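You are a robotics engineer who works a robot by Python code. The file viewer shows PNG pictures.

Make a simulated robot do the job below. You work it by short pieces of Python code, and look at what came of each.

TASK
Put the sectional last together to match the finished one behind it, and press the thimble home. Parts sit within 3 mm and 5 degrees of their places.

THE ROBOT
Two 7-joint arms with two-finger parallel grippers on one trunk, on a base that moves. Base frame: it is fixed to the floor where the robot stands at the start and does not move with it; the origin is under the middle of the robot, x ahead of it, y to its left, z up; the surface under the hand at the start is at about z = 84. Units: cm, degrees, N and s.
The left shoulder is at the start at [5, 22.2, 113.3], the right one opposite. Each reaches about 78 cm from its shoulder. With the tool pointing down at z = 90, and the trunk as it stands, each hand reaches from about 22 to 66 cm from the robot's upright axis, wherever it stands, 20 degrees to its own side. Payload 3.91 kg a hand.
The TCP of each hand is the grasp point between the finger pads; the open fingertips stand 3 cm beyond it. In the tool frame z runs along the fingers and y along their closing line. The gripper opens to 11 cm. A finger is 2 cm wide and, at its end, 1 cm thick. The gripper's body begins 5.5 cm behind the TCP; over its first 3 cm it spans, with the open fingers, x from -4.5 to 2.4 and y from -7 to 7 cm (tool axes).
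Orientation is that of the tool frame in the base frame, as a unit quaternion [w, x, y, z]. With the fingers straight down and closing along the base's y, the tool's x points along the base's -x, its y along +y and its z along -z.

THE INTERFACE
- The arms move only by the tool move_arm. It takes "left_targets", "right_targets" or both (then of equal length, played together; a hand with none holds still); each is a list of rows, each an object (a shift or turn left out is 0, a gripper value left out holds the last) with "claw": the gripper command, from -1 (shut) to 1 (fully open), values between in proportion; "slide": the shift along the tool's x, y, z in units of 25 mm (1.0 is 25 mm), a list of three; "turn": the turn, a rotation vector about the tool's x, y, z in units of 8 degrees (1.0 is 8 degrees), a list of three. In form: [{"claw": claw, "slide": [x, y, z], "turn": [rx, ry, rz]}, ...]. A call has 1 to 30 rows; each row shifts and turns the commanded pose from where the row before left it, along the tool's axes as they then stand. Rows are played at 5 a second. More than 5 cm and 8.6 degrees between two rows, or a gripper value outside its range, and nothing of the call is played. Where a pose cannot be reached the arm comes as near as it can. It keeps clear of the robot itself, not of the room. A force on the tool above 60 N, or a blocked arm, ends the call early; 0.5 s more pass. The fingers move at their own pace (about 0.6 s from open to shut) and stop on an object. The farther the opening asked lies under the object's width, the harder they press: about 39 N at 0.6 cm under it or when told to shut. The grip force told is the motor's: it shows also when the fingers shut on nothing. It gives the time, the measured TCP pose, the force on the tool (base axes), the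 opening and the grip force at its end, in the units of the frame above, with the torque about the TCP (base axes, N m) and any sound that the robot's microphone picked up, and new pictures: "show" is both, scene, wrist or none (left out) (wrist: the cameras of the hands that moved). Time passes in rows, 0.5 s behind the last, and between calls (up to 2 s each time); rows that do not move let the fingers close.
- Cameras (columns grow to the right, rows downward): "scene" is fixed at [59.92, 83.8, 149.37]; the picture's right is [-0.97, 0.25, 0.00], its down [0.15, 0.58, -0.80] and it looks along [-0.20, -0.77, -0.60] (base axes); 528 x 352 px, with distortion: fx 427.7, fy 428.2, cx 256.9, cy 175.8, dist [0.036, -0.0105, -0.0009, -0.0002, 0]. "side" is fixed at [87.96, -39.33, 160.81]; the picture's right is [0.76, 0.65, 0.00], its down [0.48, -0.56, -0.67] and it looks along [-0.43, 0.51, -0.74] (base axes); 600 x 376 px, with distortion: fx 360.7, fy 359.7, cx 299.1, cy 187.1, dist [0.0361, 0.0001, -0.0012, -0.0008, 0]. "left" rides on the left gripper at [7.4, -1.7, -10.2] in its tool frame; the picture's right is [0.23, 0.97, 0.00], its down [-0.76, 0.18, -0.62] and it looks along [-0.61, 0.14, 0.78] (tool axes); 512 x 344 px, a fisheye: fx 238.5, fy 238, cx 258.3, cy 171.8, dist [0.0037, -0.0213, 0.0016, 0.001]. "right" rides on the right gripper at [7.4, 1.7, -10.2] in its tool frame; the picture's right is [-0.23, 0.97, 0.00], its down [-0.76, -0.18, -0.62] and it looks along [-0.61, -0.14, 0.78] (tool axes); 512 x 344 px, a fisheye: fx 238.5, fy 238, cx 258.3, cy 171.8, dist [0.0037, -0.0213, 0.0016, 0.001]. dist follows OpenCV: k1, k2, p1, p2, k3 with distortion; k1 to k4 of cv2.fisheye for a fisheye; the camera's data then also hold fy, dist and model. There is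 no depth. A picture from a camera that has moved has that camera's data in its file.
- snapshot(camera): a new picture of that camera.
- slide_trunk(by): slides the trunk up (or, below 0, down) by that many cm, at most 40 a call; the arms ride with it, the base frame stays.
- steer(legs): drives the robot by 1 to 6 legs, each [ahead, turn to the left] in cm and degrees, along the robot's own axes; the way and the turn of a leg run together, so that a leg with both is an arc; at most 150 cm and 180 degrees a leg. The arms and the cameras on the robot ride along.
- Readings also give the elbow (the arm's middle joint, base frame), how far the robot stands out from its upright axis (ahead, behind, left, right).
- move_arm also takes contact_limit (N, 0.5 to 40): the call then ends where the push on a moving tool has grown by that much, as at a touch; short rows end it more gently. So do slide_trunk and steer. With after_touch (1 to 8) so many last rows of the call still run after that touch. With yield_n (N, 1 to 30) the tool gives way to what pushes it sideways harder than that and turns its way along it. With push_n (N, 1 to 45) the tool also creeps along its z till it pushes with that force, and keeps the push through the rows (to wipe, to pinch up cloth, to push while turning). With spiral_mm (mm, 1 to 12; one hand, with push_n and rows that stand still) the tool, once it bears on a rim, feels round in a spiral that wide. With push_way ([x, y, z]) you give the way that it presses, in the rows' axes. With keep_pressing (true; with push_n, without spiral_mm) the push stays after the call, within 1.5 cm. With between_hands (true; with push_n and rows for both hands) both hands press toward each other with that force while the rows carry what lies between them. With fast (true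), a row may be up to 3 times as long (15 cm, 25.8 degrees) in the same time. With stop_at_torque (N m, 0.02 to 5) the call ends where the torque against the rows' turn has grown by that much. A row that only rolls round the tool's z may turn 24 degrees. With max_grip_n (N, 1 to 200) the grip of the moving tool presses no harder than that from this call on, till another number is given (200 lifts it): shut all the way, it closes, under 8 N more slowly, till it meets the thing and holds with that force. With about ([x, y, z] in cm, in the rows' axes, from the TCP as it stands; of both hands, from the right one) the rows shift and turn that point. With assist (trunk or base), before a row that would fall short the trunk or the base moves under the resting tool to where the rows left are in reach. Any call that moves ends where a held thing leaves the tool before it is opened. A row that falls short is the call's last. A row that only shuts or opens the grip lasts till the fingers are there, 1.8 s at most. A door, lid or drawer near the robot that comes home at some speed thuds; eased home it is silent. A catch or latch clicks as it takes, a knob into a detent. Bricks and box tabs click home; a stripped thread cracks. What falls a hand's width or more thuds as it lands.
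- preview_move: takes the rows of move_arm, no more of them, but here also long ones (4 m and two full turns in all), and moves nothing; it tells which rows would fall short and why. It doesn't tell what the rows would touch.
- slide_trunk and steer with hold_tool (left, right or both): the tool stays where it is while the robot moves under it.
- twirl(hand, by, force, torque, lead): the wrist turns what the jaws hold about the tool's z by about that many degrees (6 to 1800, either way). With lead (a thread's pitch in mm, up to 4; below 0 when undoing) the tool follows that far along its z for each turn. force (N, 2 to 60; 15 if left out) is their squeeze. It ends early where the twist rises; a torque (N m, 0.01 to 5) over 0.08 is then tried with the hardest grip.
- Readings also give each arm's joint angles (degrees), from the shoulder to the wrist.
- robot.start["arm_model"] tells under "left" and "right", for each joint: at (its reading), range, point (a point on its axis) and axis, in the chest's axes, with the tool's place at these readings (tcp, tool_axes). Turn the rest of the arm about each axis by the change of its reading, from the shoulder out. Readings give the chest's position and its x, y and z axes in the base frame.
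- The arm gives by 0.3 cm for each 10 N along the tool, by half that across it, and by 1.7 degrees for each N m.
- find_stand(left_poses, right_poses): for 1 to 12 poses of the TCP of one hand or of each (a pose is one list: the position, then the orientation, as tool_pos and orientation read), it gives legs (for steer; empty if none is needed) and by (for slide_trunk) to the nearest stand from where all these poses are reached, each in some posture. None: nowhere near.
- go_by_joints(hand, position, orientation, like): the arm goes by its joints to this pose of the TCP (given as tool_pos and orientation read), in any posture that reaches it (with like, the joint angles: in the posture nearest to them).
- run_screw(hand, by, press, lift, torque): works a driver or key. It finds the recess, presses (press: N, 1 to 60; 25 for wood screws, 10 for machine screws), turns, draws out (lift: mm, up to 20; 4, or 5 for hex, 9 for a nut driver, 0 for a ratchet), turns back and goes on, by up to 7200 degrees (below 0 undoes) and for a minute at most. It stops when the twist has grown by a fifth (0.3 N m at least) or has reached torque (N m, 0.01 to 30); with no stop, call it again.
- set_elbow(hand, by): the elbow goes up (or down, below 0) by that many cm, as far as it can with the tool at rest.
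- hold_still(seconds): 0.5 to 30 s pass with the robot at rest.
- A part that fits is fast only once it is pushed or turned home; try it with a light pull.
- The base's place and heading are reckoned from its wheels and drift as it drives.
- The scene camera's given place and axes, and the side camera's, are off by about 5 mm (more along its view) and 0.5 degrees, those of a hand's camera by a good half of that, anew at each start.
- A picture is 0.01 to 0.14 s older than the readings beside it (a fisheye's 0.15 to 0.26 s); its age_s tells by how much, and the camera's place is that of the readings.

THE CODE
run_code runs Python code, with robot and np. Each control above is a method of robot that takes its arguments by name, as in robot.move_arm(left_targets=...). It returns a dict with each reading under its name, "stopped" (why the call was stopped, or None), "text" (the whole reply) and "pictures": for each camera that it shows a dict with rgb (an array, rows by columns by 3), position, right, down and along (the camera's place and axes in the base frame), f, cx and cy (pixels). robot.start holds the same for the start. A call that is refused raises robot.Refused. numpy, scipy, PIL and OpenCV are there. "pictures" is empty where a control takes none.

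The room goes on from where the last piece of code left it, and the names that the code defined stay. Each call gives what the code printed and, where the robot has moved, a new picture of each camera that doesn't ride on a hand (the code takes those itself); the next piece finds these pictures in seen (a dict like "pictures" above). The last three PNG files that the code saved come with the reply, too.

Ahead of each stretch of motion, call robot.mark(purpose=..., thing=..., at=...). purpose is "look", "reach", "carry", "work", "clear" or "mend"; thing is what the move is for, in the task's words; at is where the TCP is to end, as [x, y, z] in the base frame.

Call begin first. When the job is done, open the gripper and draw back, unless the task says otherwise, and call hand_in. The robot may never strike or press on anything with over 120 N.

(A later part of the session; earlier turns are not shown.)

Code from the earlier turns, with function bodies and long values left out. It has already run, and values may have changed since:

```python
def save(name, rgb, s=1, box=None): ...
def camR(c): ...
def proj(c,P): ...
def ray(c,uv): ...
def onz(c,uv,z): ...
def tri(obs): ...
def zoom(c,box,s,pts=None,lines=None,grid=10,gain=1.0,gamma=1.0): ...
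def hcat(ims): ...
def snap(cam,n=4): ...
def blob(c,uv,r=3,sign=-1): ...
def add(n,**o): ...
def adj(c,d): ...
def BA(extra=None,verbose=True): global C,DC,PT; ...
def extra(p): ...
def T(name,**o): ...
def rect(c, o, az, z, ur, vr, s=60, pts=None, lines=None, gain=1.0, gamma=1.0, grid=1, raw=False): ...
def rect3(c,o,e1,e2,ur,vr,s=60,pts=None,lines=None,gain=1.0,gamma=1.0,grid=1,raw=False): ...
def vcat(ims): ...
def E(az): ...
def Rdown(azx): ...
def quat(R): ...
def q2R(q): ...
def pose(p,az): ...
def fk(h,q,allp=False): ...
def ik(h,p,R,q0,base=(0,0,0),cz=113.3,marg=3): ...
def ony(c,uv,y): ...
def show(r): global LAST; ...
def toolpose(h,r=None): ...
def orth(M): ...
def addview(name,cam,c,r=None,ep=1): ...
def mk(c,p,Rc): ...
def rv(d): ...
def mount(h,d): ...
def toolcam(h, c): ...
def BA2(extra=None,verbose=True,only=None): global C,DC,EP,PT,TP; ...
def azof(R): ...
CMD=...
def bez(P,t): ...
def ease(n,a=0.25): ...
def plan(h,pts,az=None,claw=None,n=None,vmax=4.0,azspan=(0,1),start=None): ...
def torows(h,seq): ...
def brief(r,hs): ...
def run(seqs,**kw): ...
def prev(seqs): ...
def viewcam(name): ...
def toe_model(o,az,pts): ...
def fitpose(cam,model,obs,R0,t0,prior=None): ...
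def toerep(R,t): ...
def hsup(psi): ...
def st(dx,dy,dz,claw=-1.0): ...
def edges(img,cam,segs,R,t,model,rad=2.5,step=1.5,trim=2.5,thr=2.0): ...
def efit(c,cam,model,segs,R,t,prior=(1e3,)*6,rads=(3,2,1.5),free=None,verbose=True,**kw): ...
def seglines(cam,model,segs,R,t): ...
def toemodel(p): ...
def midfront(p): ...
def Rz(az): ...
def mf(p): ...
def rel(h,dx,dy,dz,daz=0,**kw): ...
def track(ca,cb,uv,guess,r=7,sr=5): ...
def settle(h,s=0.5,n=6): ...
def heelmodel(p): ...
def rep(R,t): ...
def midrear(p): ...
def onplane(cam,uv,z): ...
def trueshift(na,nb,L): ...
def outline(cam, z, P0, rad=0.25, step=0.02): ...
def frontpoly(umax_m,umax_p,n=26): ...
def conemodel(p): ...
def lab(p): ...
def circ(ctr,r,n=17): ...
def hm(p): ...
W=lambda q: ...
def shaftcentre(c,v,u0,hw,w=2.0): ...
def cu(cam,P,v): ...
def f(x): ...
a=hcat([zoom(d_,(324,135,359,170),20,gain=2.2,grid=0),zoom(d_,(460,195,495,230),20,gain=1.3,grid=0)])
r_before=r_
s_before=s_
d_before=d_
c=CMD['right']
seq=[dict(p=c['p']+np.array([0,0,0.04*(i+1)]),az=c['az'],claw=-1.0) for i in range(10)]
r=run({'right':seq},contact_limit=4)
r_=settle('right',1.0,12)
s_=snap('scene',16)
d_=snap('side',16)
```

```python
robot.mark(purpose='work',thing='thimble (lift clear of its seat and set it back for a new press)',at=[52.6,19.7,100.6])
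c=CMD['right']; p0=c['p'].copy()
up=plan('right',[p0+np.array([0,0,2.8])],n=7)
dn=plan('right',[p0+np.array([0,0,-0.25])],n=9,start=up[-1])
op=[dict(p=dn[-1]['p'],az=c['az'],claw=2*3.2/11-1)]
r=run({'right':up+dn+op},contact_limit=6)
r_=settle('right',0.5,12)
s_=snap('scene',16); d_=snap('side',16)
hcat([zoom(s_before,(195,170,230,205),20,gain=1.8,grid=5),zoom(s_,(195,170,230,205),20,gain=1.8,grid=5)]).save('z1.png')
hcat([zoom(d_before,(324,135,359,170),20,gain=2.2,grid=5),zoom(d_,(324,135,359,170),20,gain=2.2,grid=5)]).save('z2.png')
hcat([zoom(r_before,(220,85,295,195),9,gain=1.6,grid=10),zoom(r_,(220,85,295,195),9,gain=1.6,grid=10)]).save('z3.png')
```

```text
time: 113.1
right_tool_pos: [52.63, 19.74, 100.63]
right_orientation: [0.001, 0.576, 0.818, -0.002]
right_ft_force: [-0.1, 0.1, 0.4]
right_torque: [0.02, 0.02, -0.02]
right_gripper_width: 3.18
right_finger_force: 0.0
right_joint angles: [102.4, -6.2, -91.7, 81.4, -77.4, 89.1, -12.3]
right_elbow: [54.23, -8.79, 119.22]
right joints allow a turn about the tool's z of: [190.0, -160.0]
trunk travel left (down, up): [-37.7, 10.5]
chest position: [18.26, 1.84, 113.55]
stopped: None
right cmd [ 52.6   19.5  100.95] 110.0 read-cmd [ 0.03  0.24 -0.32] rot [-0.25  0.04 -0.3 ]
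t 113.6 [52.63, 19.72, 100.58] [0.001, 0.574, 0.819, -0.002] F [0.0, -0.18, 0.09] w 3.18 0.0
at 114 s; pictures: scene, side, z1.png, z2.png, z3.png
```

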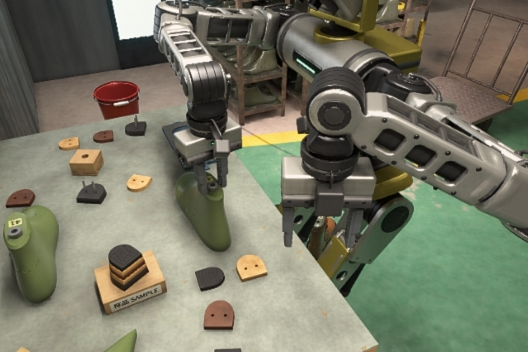

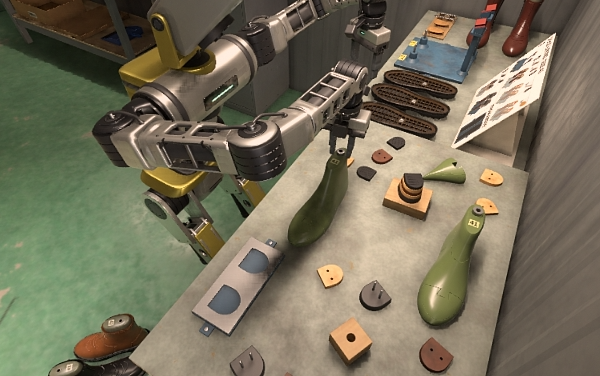

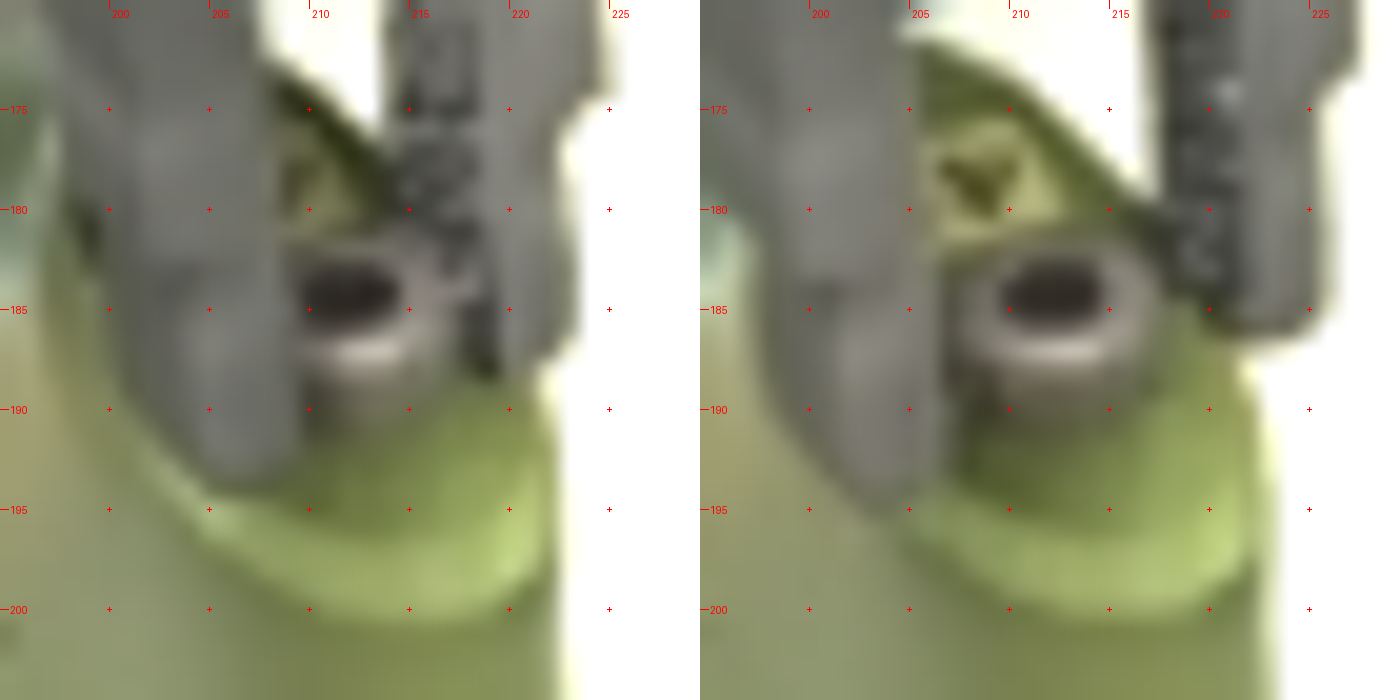

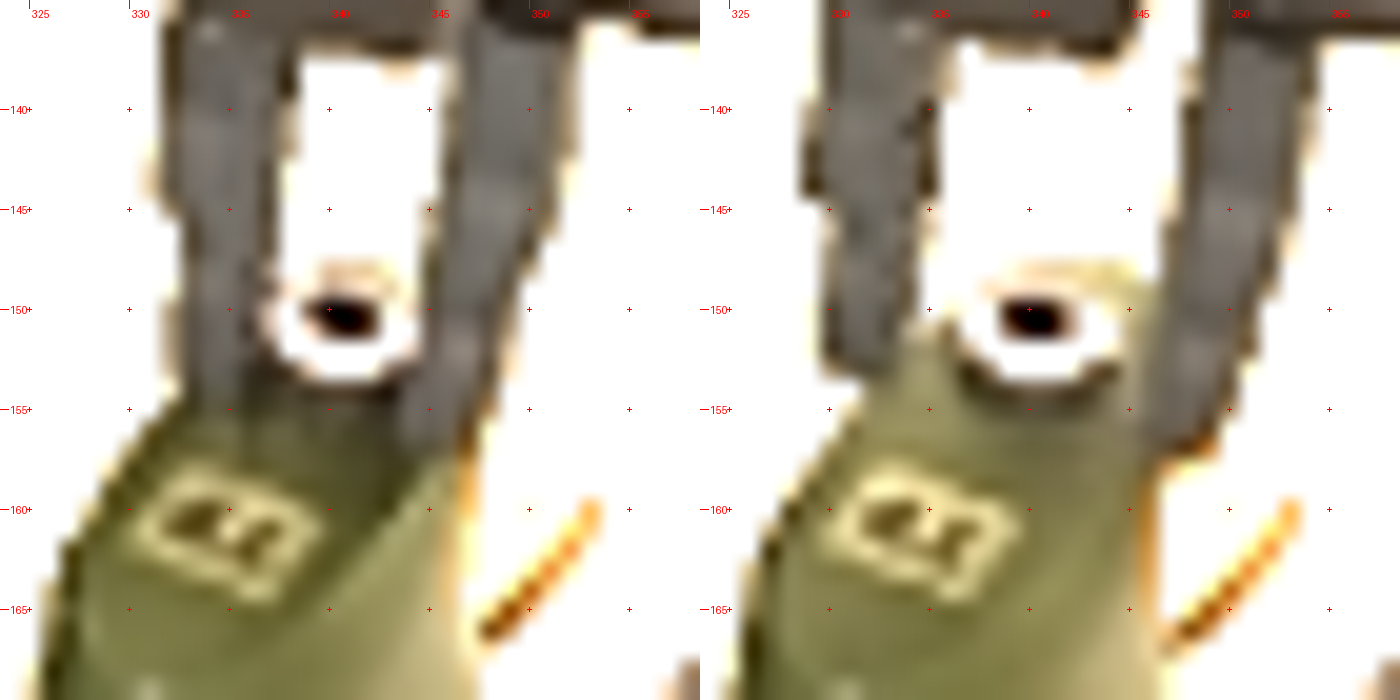

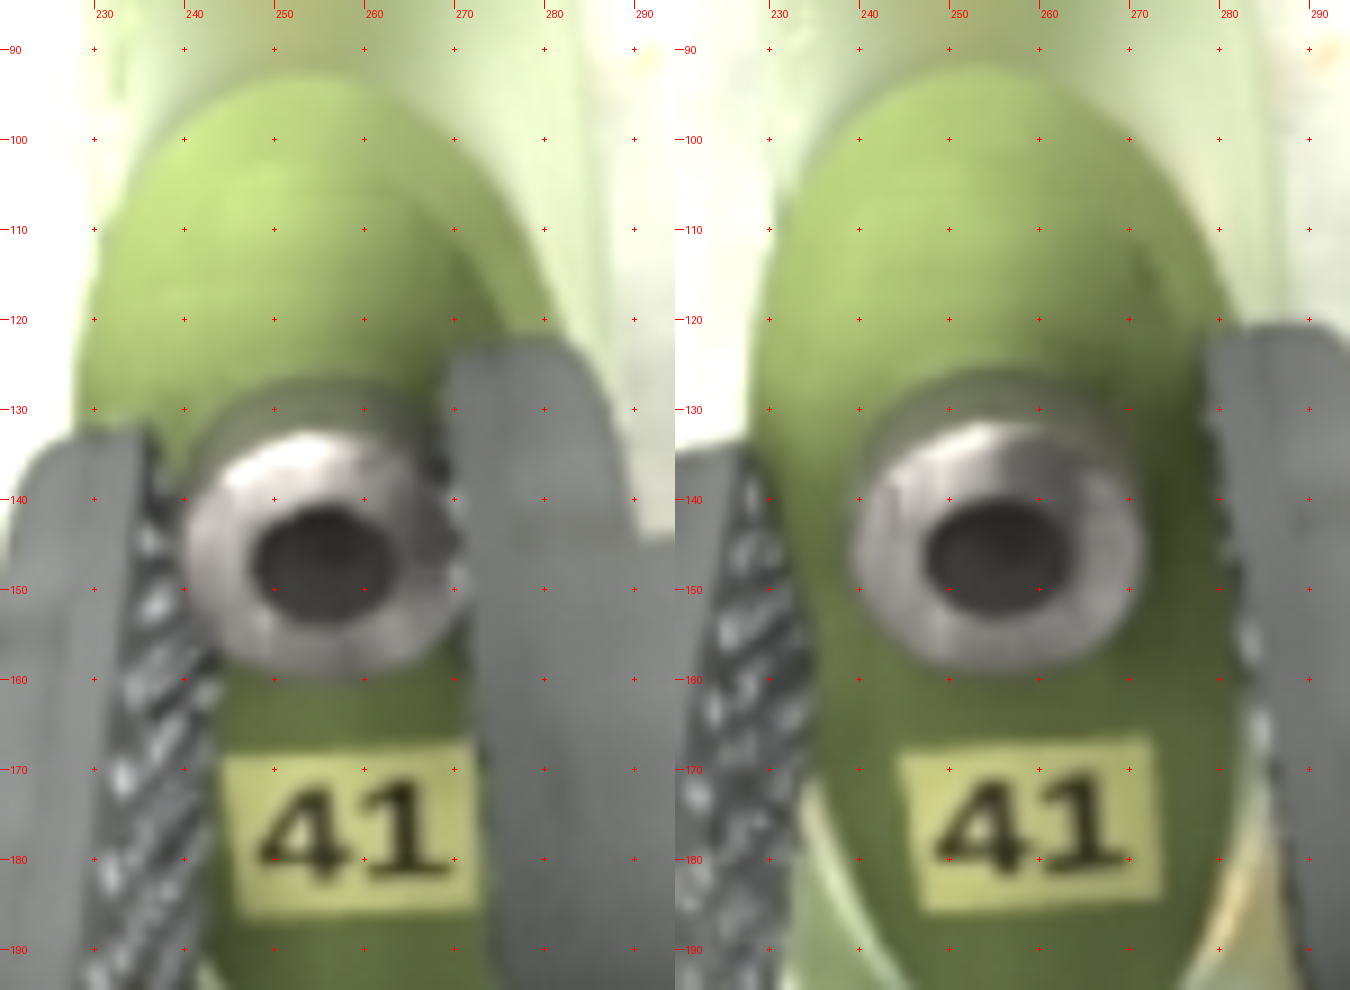

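```python
r_rest=r_; s_rest=s_; d_rest=d_
robot.mark(purpose='work',thing='thimble (press it home with the shut fingertips)',at=[52.6,19.7,101.3])
c=CMD['right']; p0=c['p'].copy()
seq=[dict(p=p0+np.array([0,0,0.6]),az=c['az'],claw=c['claw']),
     dict(p=p0+np.array([0,0,1.15]),az=c['az'],claw=c['claw']),
     dict(p=p0+np.array([0,0,1.2]),az=c['az'],claw=c['claw']),
     dict(p=p0+np.array([0,0,1.2]),az=c['az'],claw=-1.0)]
r=run({'right':seq})
if r['stopped'] is None and r['right_gripper_width']<0.5:
    r=robot.move_arm(right_targets=[{'claw':-1.0}]*8,push_n=40)
    brief(r,['right']); print('stopped',r['stopped'])
s_=snap('scene',16); d_=snap('side',16); r_=snap('right',8)
hcat([zoom(s_rest,(195,170,230,205),20,gain=1.8,grid=5),zoom(s_,(195,170,230,205),20,gain=1.8,grid=5)]).save('z1.png')
hcat([zoom(d_rest,(324,135,359,170),20,gain=2.2,grid=5),zoom(d_,(324,135,359,170),20,gain=2.2,grid=5)]).save('z2.png')
hcat([zoom(r_rest,(220,85,295,195),9,gain=1.6,grid=10),zoom(r_,(220,85,295,195),9,gain=1.6,grid=10)]).save('z3.png')
```

```text
time: 114.9
right_tool_pos: [52.58, 19.7, 101.72]
right_orientation: [0.001, 0.574, 0.819, -0.002]
right_ft_force: [0.3, -0.4, -0.2]
right_torque: [0.01, 0.03, 0.02]
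right_gripper_width: 0.01
right_finger_force: 30.4
right_joint angles: [103.4, -6.2, -90.7, 81.0, -76.5, 90.2, -12.6]
right_elbow: [54.44, -8.89, 120.47]
right joints allow a turn about the tool's z of: [210.0, -160.0]
trunk travel left (down, up): [-37.7, 10.5]
chest position: [18.26, 1.84, 113.55]
stopped: None
right cmd [ 52.6   19.5  102.15] 110.0 read-cmd [-0.02  0.2  -0.43] rot [-0.25  0.04 -0.05]
time: 116.8
right_tool_pos: [52.63, 19.57, 101.44]
right_orientation: [0.0, 0.574, 0.819, 0.002]
right_ft_force: [1.5, -2.7, 37.8]
right_mean force: [0.31, -2.01, 29.13]
right_torque: [-0.15, 0.16, 0.02]
right_gripper_width: 0.01
right_finger_force: 30.9
right_joint angles: [102.8, -6.2, -90.9, 80.9, -77.1, 89.6, -12.6]
right_elbow: [54.43, -9.1, 119.92]
right joints allow a turn about the tool's z of: [190.0, -160.0]
trunk travel left (down, up): [-37.7, 10.5]
chest position: [18.14, 1.77, 113.54]
heard: snap
stopped None
at 117 s; pictures: scene, side, z1.png, z2.png, z3.png
```

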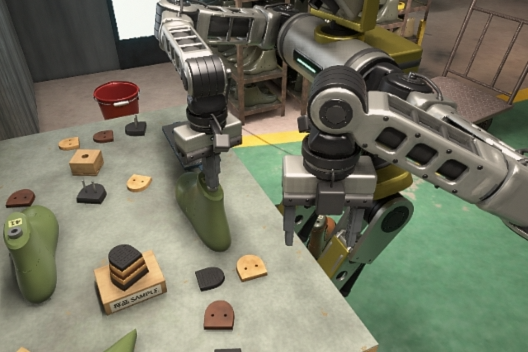

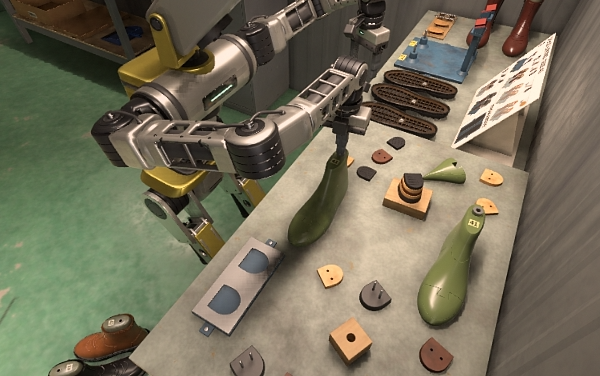

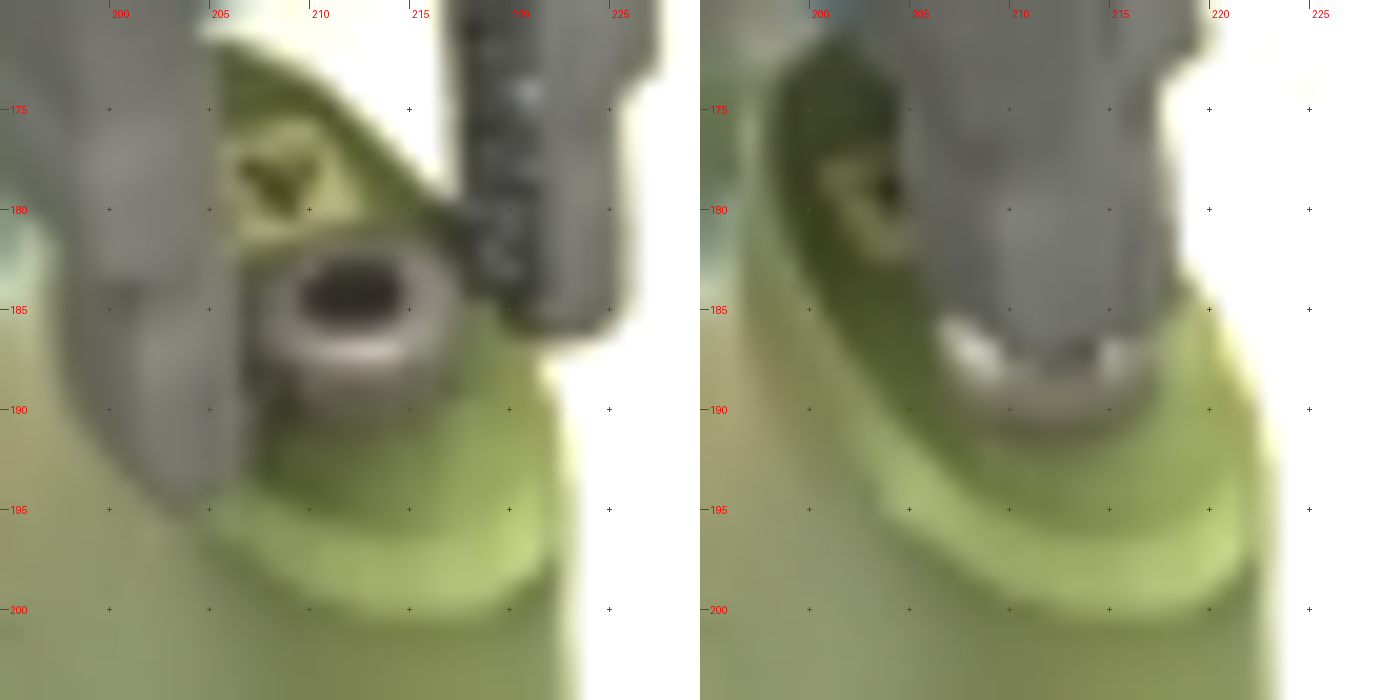

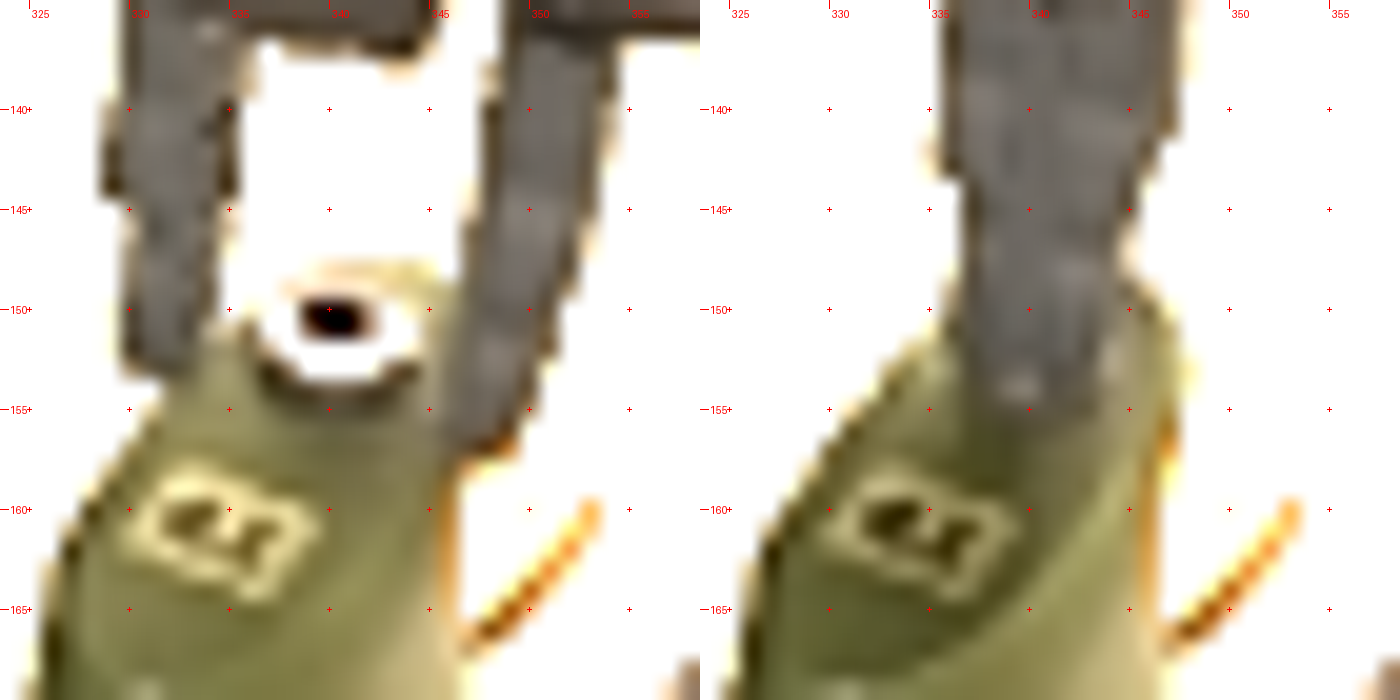

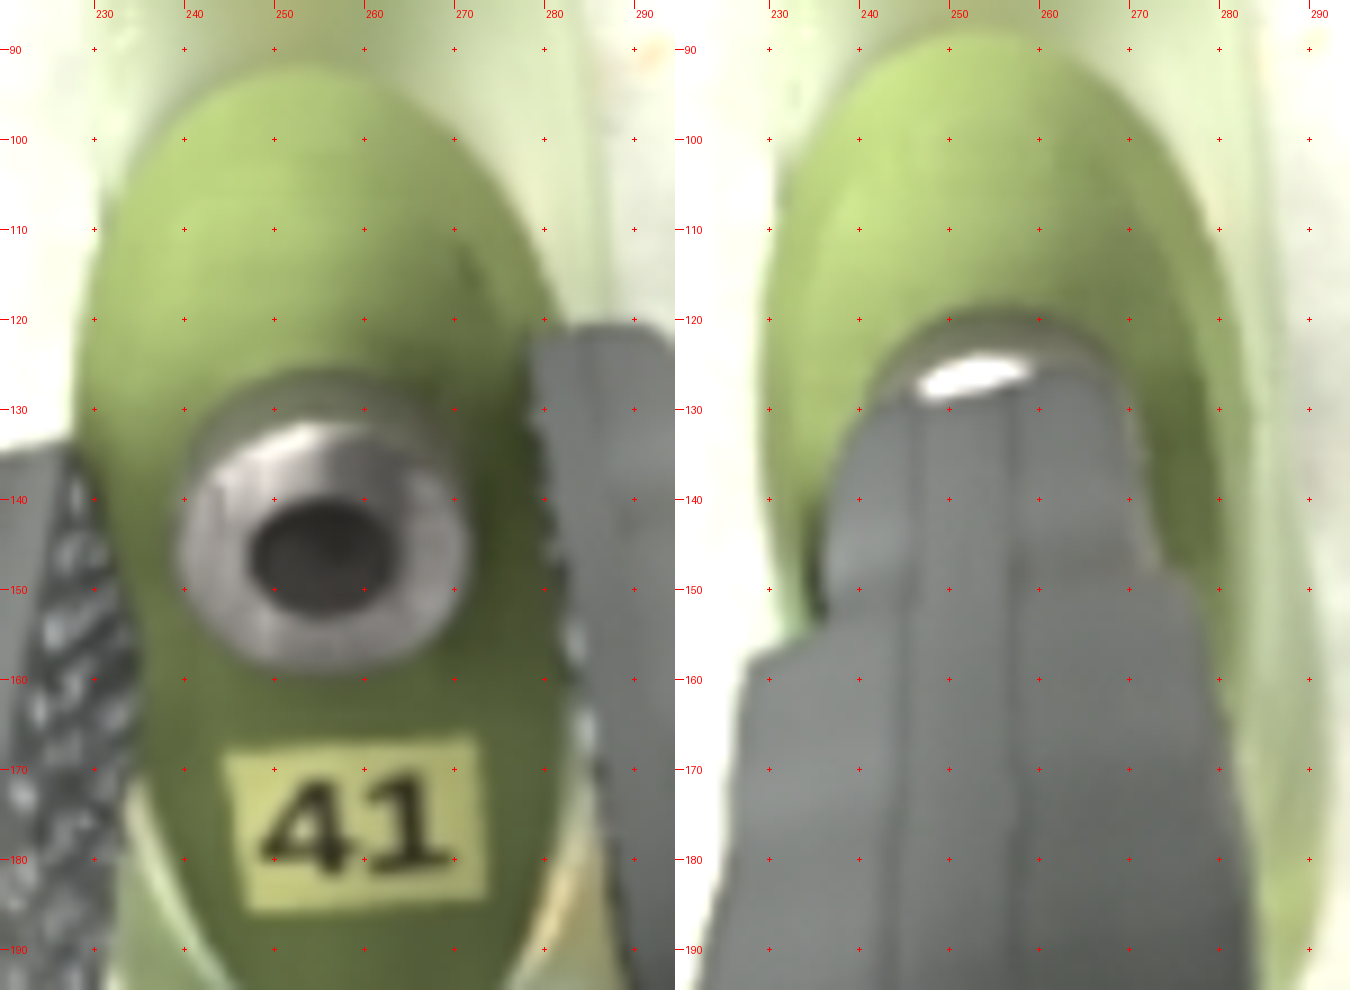

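```python
robot.mark(purpose='reach',thing='thimble (take its collar for the light pull)',at=[52.6,19.7,100.8])
CMD['right']['p']=np.array([52.6,19.5,101.8]); CMD['right']['claw']=-1.0
c=CMD['right']; p0=c['p'].copy()
seq=[dict(p=p0+np.array([0,0,0.35]),az=c['az'],claw=-1.0),
     dict(p=p0+np.array([0,0,0.6]),az=c['az'],claw=-1.0),
     dict(p=p0+np.array([0,0,0.6]),az=c['az'],claw=2*3.2/11-1)]
r=run({'right':seq})
r_=settle('right',0.5,12)
s_=snap('scene',16); d_=snap('side',16)
hcat([zoom(s_rest,(195,170,230,205),20,gain=1.8,grid=5),zoom(s_,(195,170,230,205),20,gain=1.8,grid=5)]).save('z1.png')
hcat([zoom(d_rest,(324,135,359,170),20,gain=2.2,grid=5),zoom(d_,(324,135,359,170),20,gain=2.2,grid=5)]).save('z2.png')
hcat([zoom(r_rest,(220,85,295,195),9,gain=1.6,grid=10),zoom(r_,(220,85,295,195),9,gain=1.6,grid=10)]).save('z3.png')
```

```text
time: 117.7
right_tool_pos: [52.67, 19.99, 101.46]
right_orientation: [-0.002, 0.576, 0.818, 0.004]
right_ft_force: [4.2, 4.1, 25.3]
right_torque: [-0.01, 0.25, -0.04]
right_gripper_width: 3.15
right_finger_force: 0.0
right_joint angles: [102.9, -6.2, -90.8, 80.9, -77.1, 89.4, -12.4]
right_elbow: [54.67, -8.92, 119.66]
right joints allow a turn about the tool's z of: [190.0, -160.0]
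trunk travel left (down, up): [-37.7, 10.5]
chest position: [18.08, 1.73, 113.54]
stopped: None
right cmd [ 52.6  19.5 102.4] 110.0 read-cmd [ 0.07  0.49 -0.94] rot [ 0.51 -0.08 -0.3 ]
t 118.2 [52.67, 19.99, 101.45] [-0.003, 0.576, 0.818, 0.004] F [5.01, 3.59, 24.96] w 3.15 0.0
at 118 s; pictures: scene, side, z1.png, z2.png, z3.png
```

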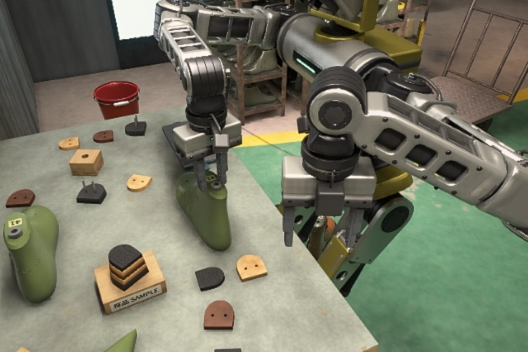

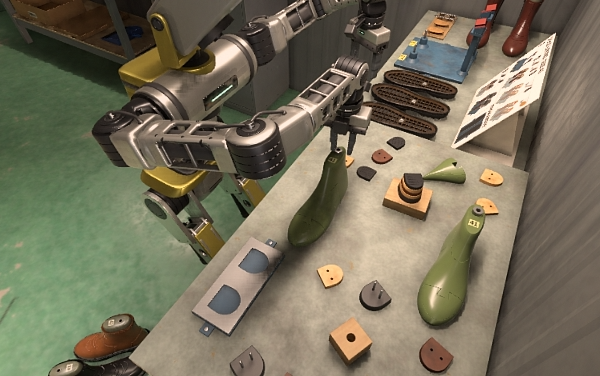

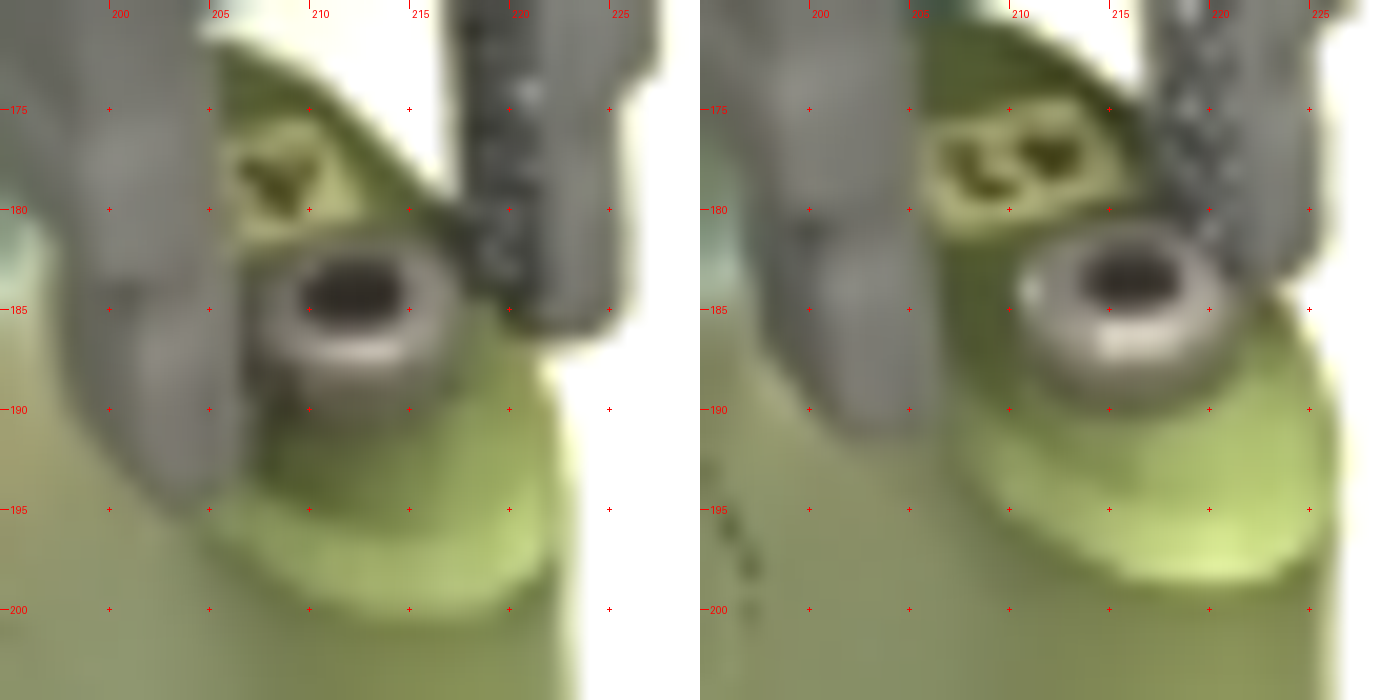

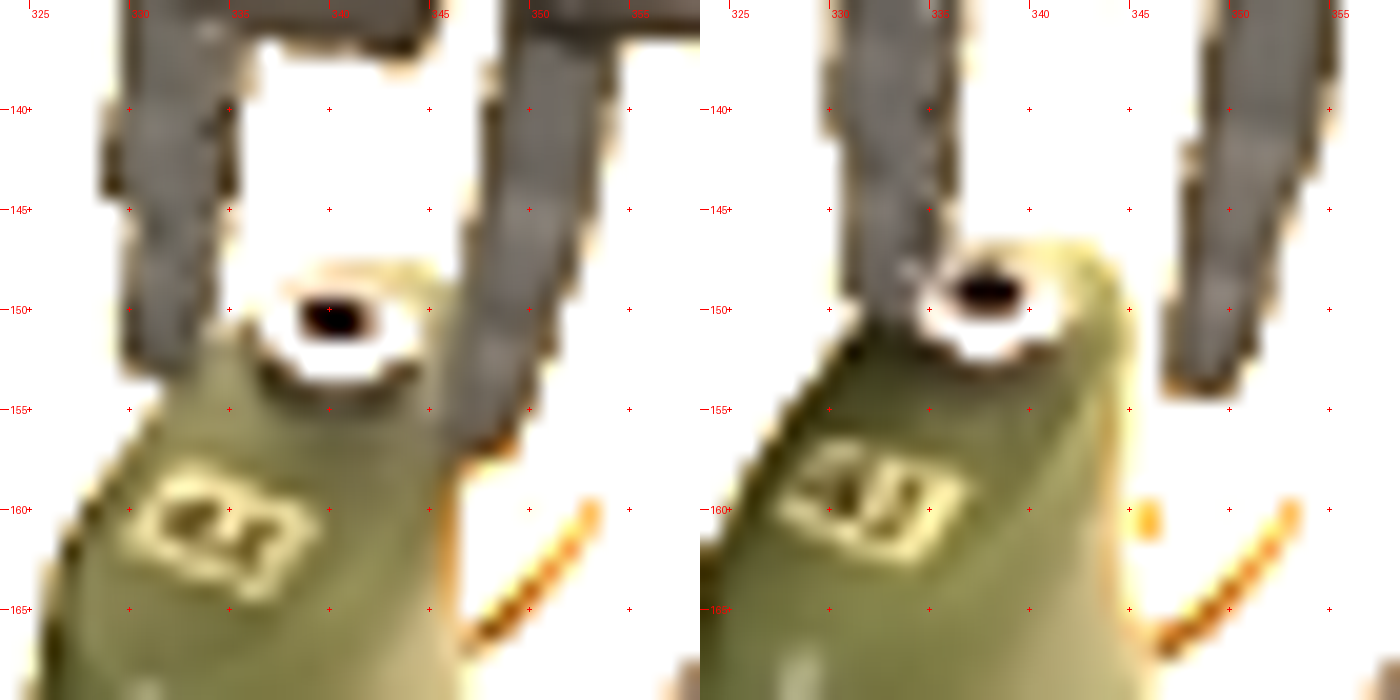

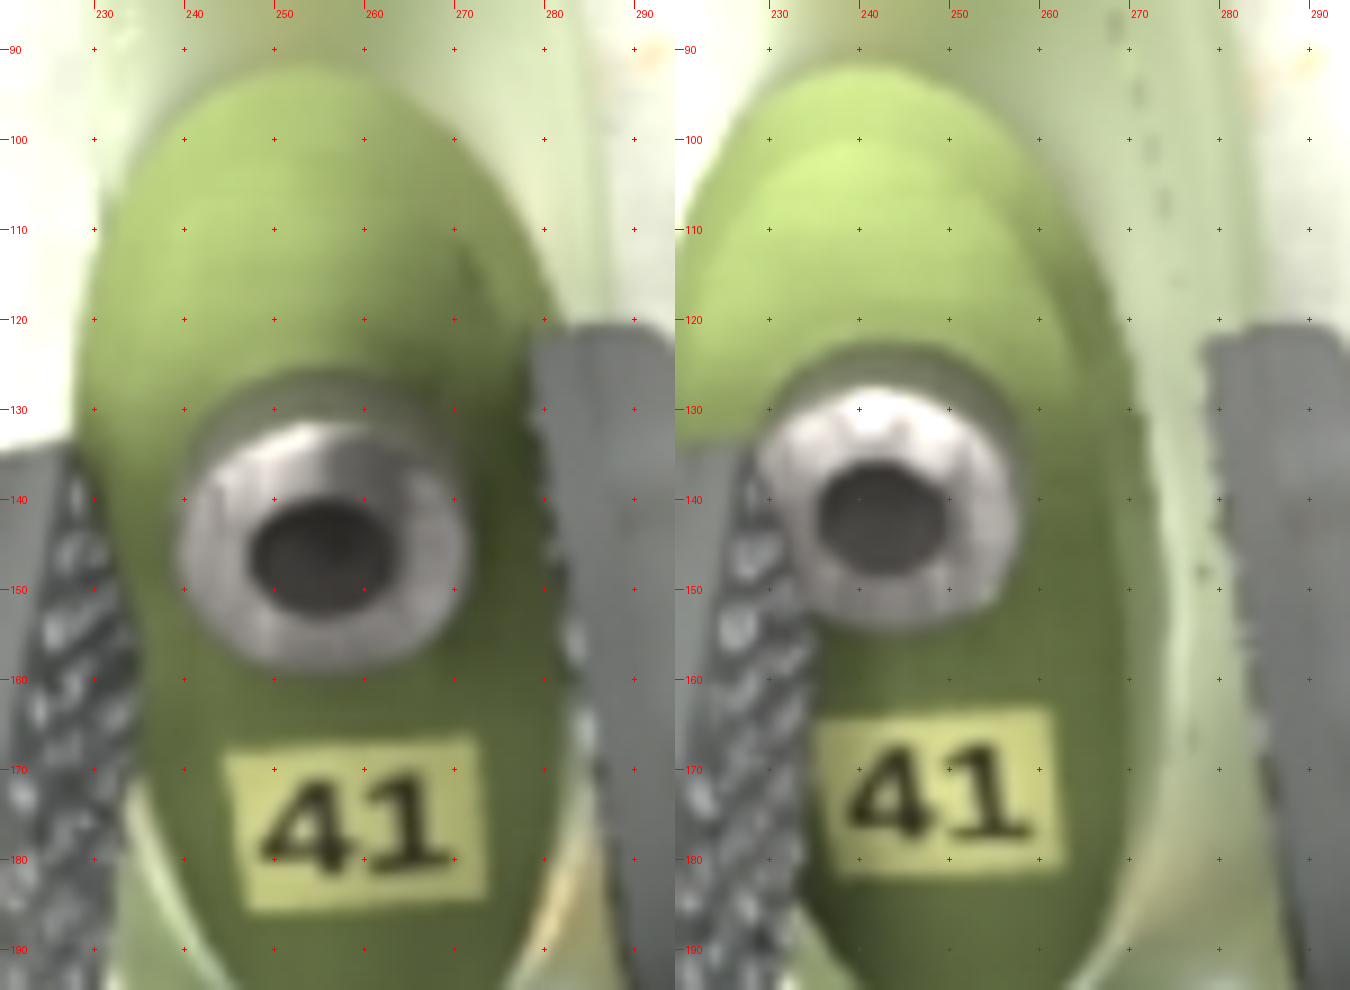

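```python
robot.mark(purpose='mend',thing='sectional last (ease it back upright and lift the finger off the thimble)',at=[52.6,19.7,102.1])
c=CMD['right']; p0=c['p'].copy(); ty=Rdown(c['az'])[:,1]; print('tool y',ty)
prof=[(0.15,0.05),(0.4,0.15),(0.62,0.3),(0.7,0.6),(0.7,0.95),(0.6,1.25),(0.3,1.4),(0.0,1.4)]
seq=[dict(p=p0+ty*a+np.array([0,0,b]),az=c['az'],claw=c['claw']) for a,b in prof]
r=run({'right':seq})
r_=settle('right',1.0,12)
s_=snap('scene',16); d_=snap('side',16)
hcat([zoom(s_rest,(195,170,230,205),20,gain=1.8,grid=5),zoom(s_,(195,170,230,205),20,gain=1.8,grid=5)]).save('z1.png')
hcat([zoom(d_rest,(280,135,365,255),8,gain=2.0,grid=10),zoom(d_,(280,135,365,255),8,gain=2.0,grid=10)]).save('z2.png')
hcat([zoom(r_rest,(220,85,295,195),9,gain=1.6,grid=10),zoom(r_,(220,85,295,195),9,gain=1.6,grid=10)]).save('z3.png')
```

```text
tool y [ 0.93969262  0.34202014 -0.        ]
time: 120.3
right_tool_pos: [52.65, 19.74, 101.58]
right_orientation: [0.002, 0.575, 0.818, 0.0]
right_ft_force: [-1.0, -0.4, 0.1]
right_torque: [-0.02, -0.01, -0.01]
right_gripper_width: 3.2
right_finger_force: 0.0
right_joint angles: [103.2, -6.1, -90.7, 81.1, -76.7, 90.0, -12.4]
right_elbow: [54.58, -8.83, 119.88]
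right joints allow a turn about the tool's z of: [210.0, -160.0]
trunk travel left (down, up): [-37.7, 10.5]
chest position: [18.2, 1.77, 113.52]
stopped: None
right cmd [ 52.6  19.5 103.8] 110.0 read-cmd [ 0.05  0.24 -2.22] rot [-0.13 -0.19 -0.21]
t 121.3 [52.65, 19.74, 101.62] [0.001, 0.575, 0.818, 0.0] F [-0.04, 0.06, -0.11] w 3.2 0.0
at 121 s; pictures: scene, side, z1.png, z2.png, z3.png
```

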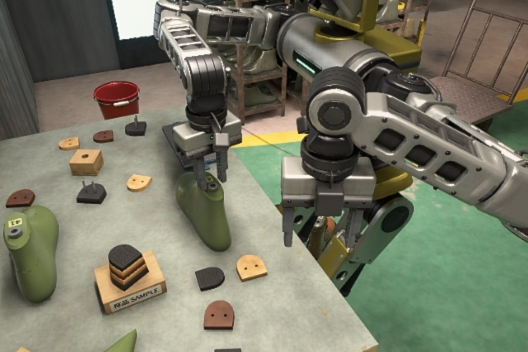

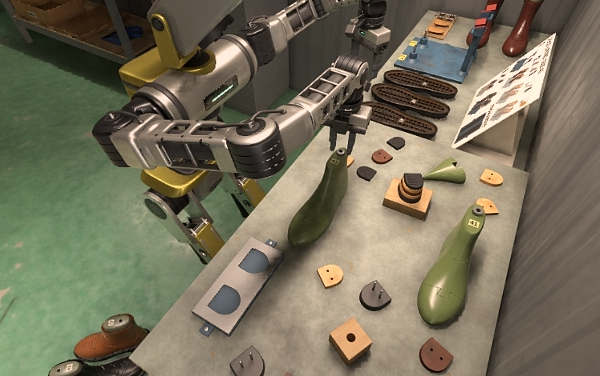

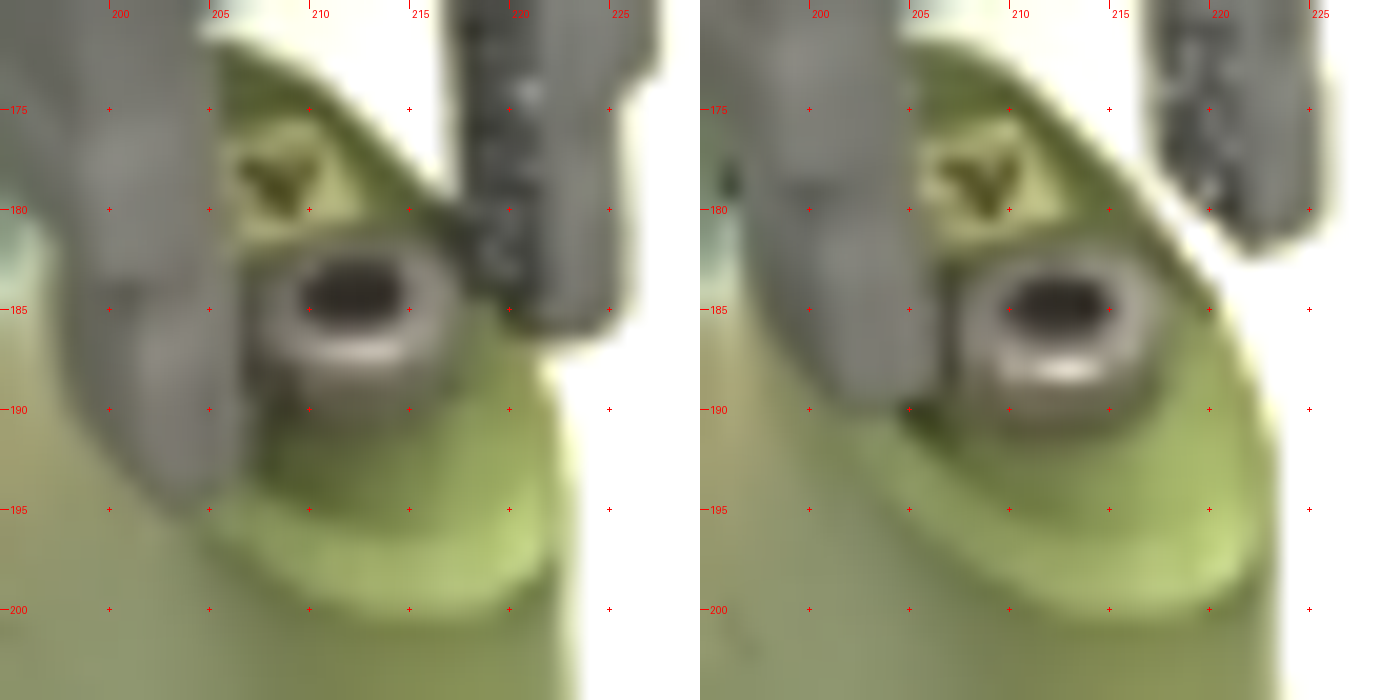

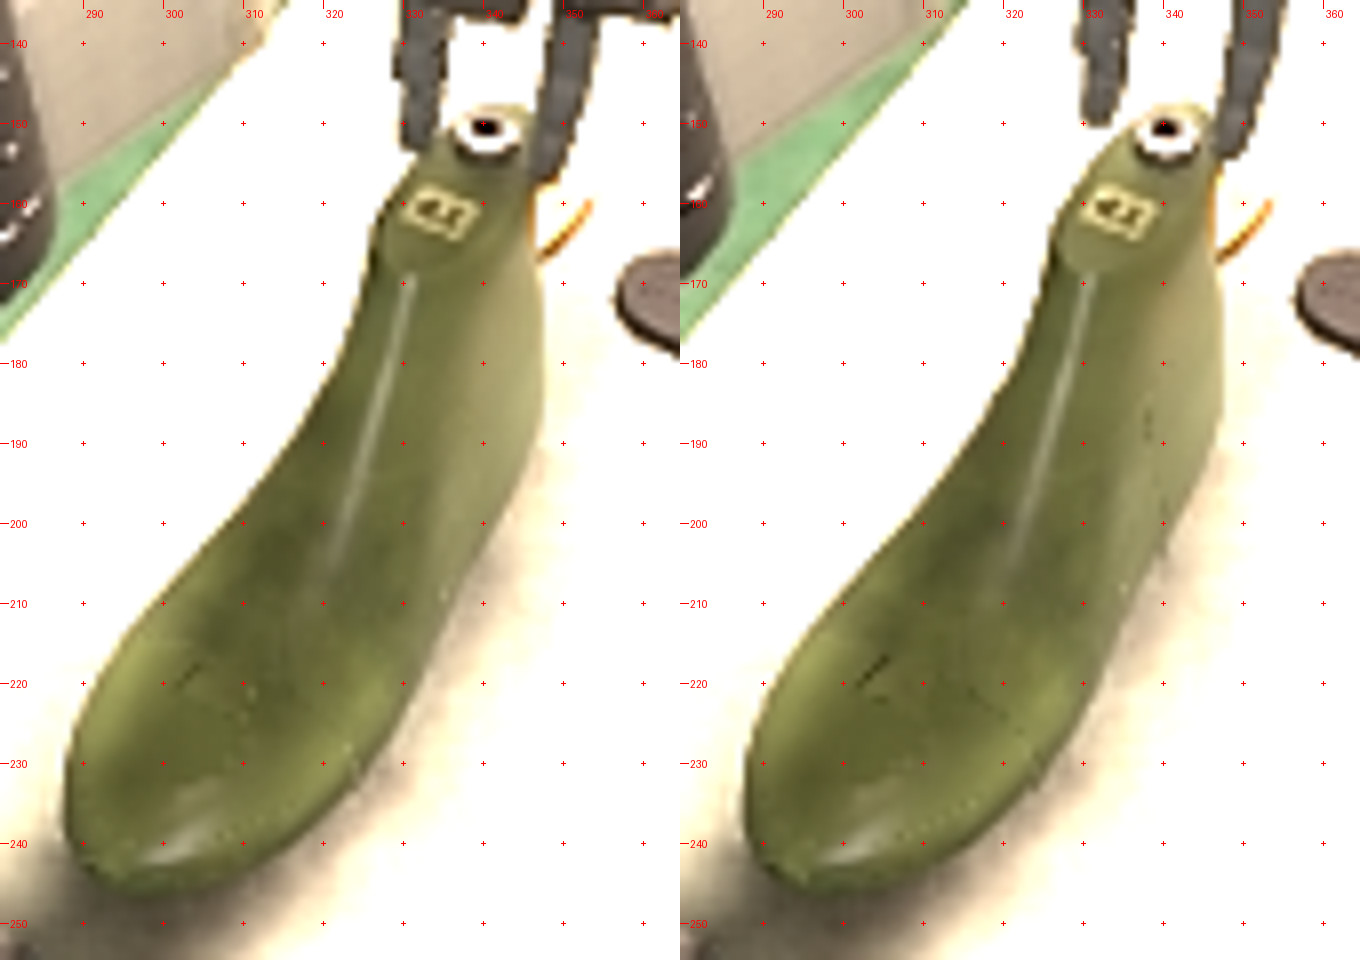

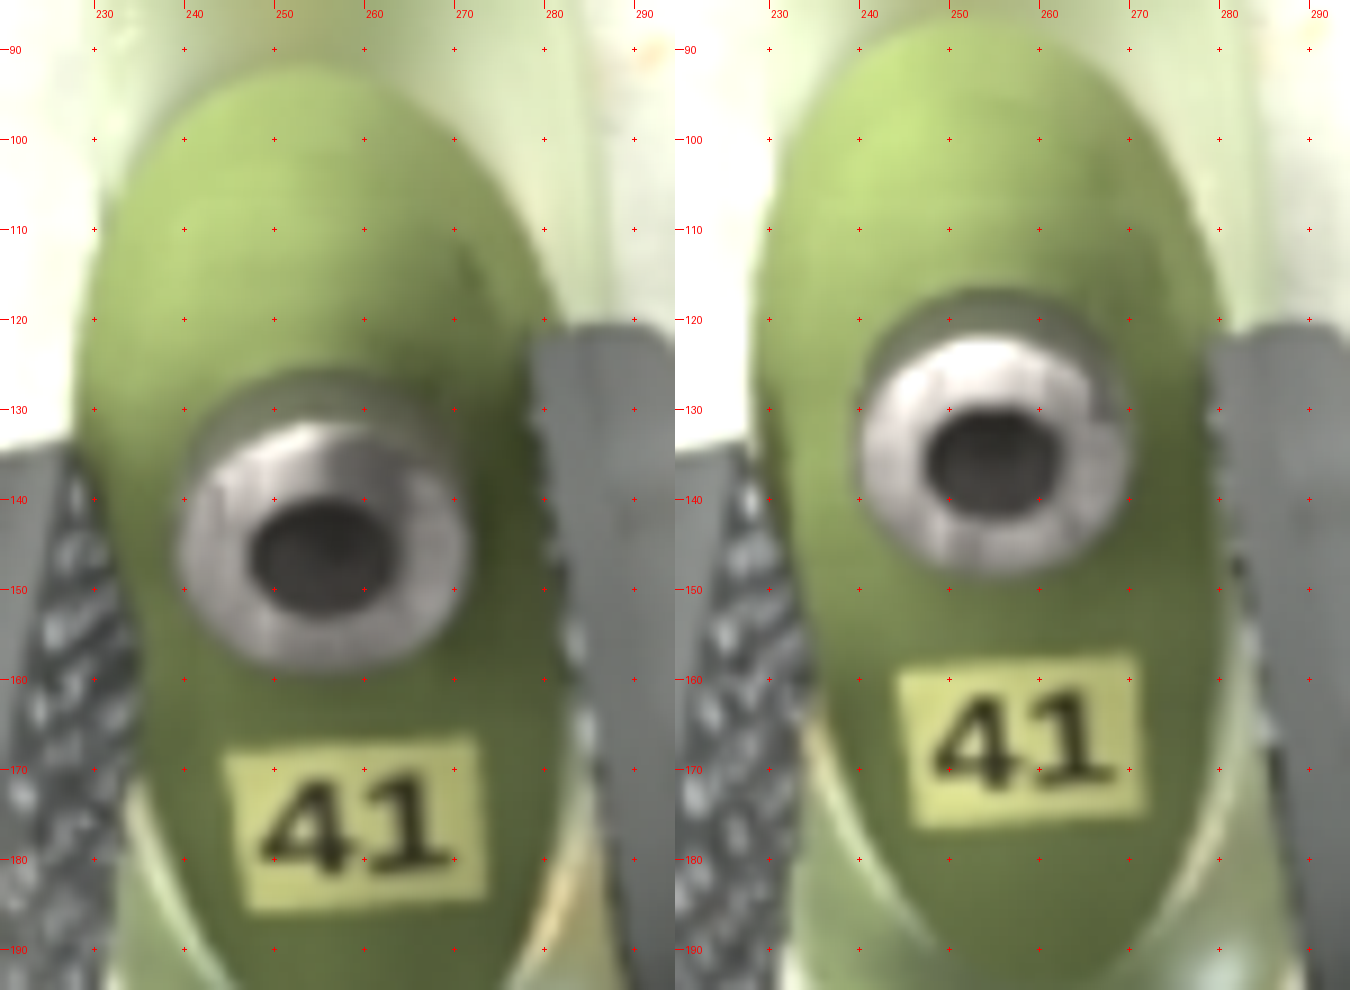

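```python
r_home=r_; s_home=s_; d_home=d_
CMD['right']['p']=np.array([52.6,19.5,102.05])
robot.mark(purpose='reach',thing='thimble (take its collar for the light pull)',at=[52.6,19.7,100.6])
c=CMD['right']; p0=c['p'].copy()
seq=plan('right',[p0+np.array([0,0,-1.05])],n=3)
seq+=[dict(p=seq[-1]['p'],az=c['az'],claw=c['claw']),dict(p=seq[-1]['p'],az=c['az'],claw=-1.0)]
r=run({'right':seq})
if r['stopped'] is None and 1.7<r['right_gripper_width']<2.2 and abs(r['right_ft_force'][2])<4:
    robot.mark(purpose='work',thing='thimble (light pull to check that it is fast)',at=[52.6,19.7,100.8])
    c=CMD['right']
    seq=[dict(p=c['p']+np.array([0,0,0.04*(i+1)]),az=c['az'],claw=-1.0) for i in range(10)]
    r=run({'right':seq},contact_limit=3.5)
    r_=settle('right',0.5,12)
    s_=snap('scene',16); d_=snap('side',16)
    hcat([zoom(s_home,(195,170,230,205),20,gain=1.8,grid=5),zoom(s_,(195,170,230,205),20,gain=1.8,grid=5)]).save('z1.png')
    hcat([zoom(d_home,(280,135,365,255),8,gain=2.0,grid=10),zoom(d_,(280,135,365,255),8,gain=2.0,grid=10)]).save('z2.png')
    hcat([zoom(r_home,(220,85,295,195),9,gain=1.6,grid=10),zoom(r_,(220,85,295,195),9,gain=1.6,grid=10)]).save('z3.png')
```

```text
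time: 122.6
right_tool_pos: [52.58, 19.68, 100.59]
right_orientation: [0.001, 0.575, 0.818, 0.0]
right_ft_force: [0.6, 1.3, 0.6]
right_mean force: [0.09, 0.26, -0.27]
right_torque: [0.0, 0.01, 0.0]
right_gripper_width: 1.91
right_finger_force: 38.6
right_joint angles: [102.2, -6.1, -91.6, 81.6, -77.6, 89.0, -12.1]
right_elbow: [54.3, -9.21, 119.71]
right joints allow a turn about the tool's z of: [190.0, -160.0]
trunk travel left (down, up): [-37.7, 10.5]
chest position: [18.2, 1.77, 113.52]
stopped: None
right cmd [ 52.6  19.5 101. ] 110.0 read-cmd [-0.02  0.18 -0.41] rot [-0.07 -0.09 -0.21]
time: 124.5
right_tool_pos: [52.62, 19.68, 100.59]
right_orientation: [0.001, 0.576, 0.817, 0.0]
right_ft_force: [0.4, -0.4, -0.5]
right_torque: [-0.01, 0.06, -0.01]
right_gripper_width: 1.91
right_finger_force: 39.3
right_joint angles: [102.2, -6.2, -91.6, 81.5, -77.6, 89.1, -12.1]
right_elbow: [54.63, -9.01, 119.71]
right joints allow a turn about the tool's z of: [190.0, -160.0]
trunk travel left (down, up): [-37.7, 10.6]
chest position: [18.2, 1.77, 113.52]
stopped in row 7 (right hand): the force on the tool changed by as much as was asked; the commanded pose now lies on the row's line, as far along as the tool got
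stopped: stopped in row 7 (right hand): the force on the tool changed by as much as was asked; the commanded pose now lies on the row's line, as far along as the tool got
right cmd [ 52.6  19.5 101.4] 110.0 read-cmd [ 0.02  0.18 -0.81] rot [-0.07 -0.09 -0.37]
t 125.1 [52.62, 19.68, 100.59] [0.001, 0.576, 0.817, 0.0] F [0.52, -0.18, 0.03] w 1.91 38.8
at 125 s; pictures: scene, side, z1.png, z2.png, z3.png
```

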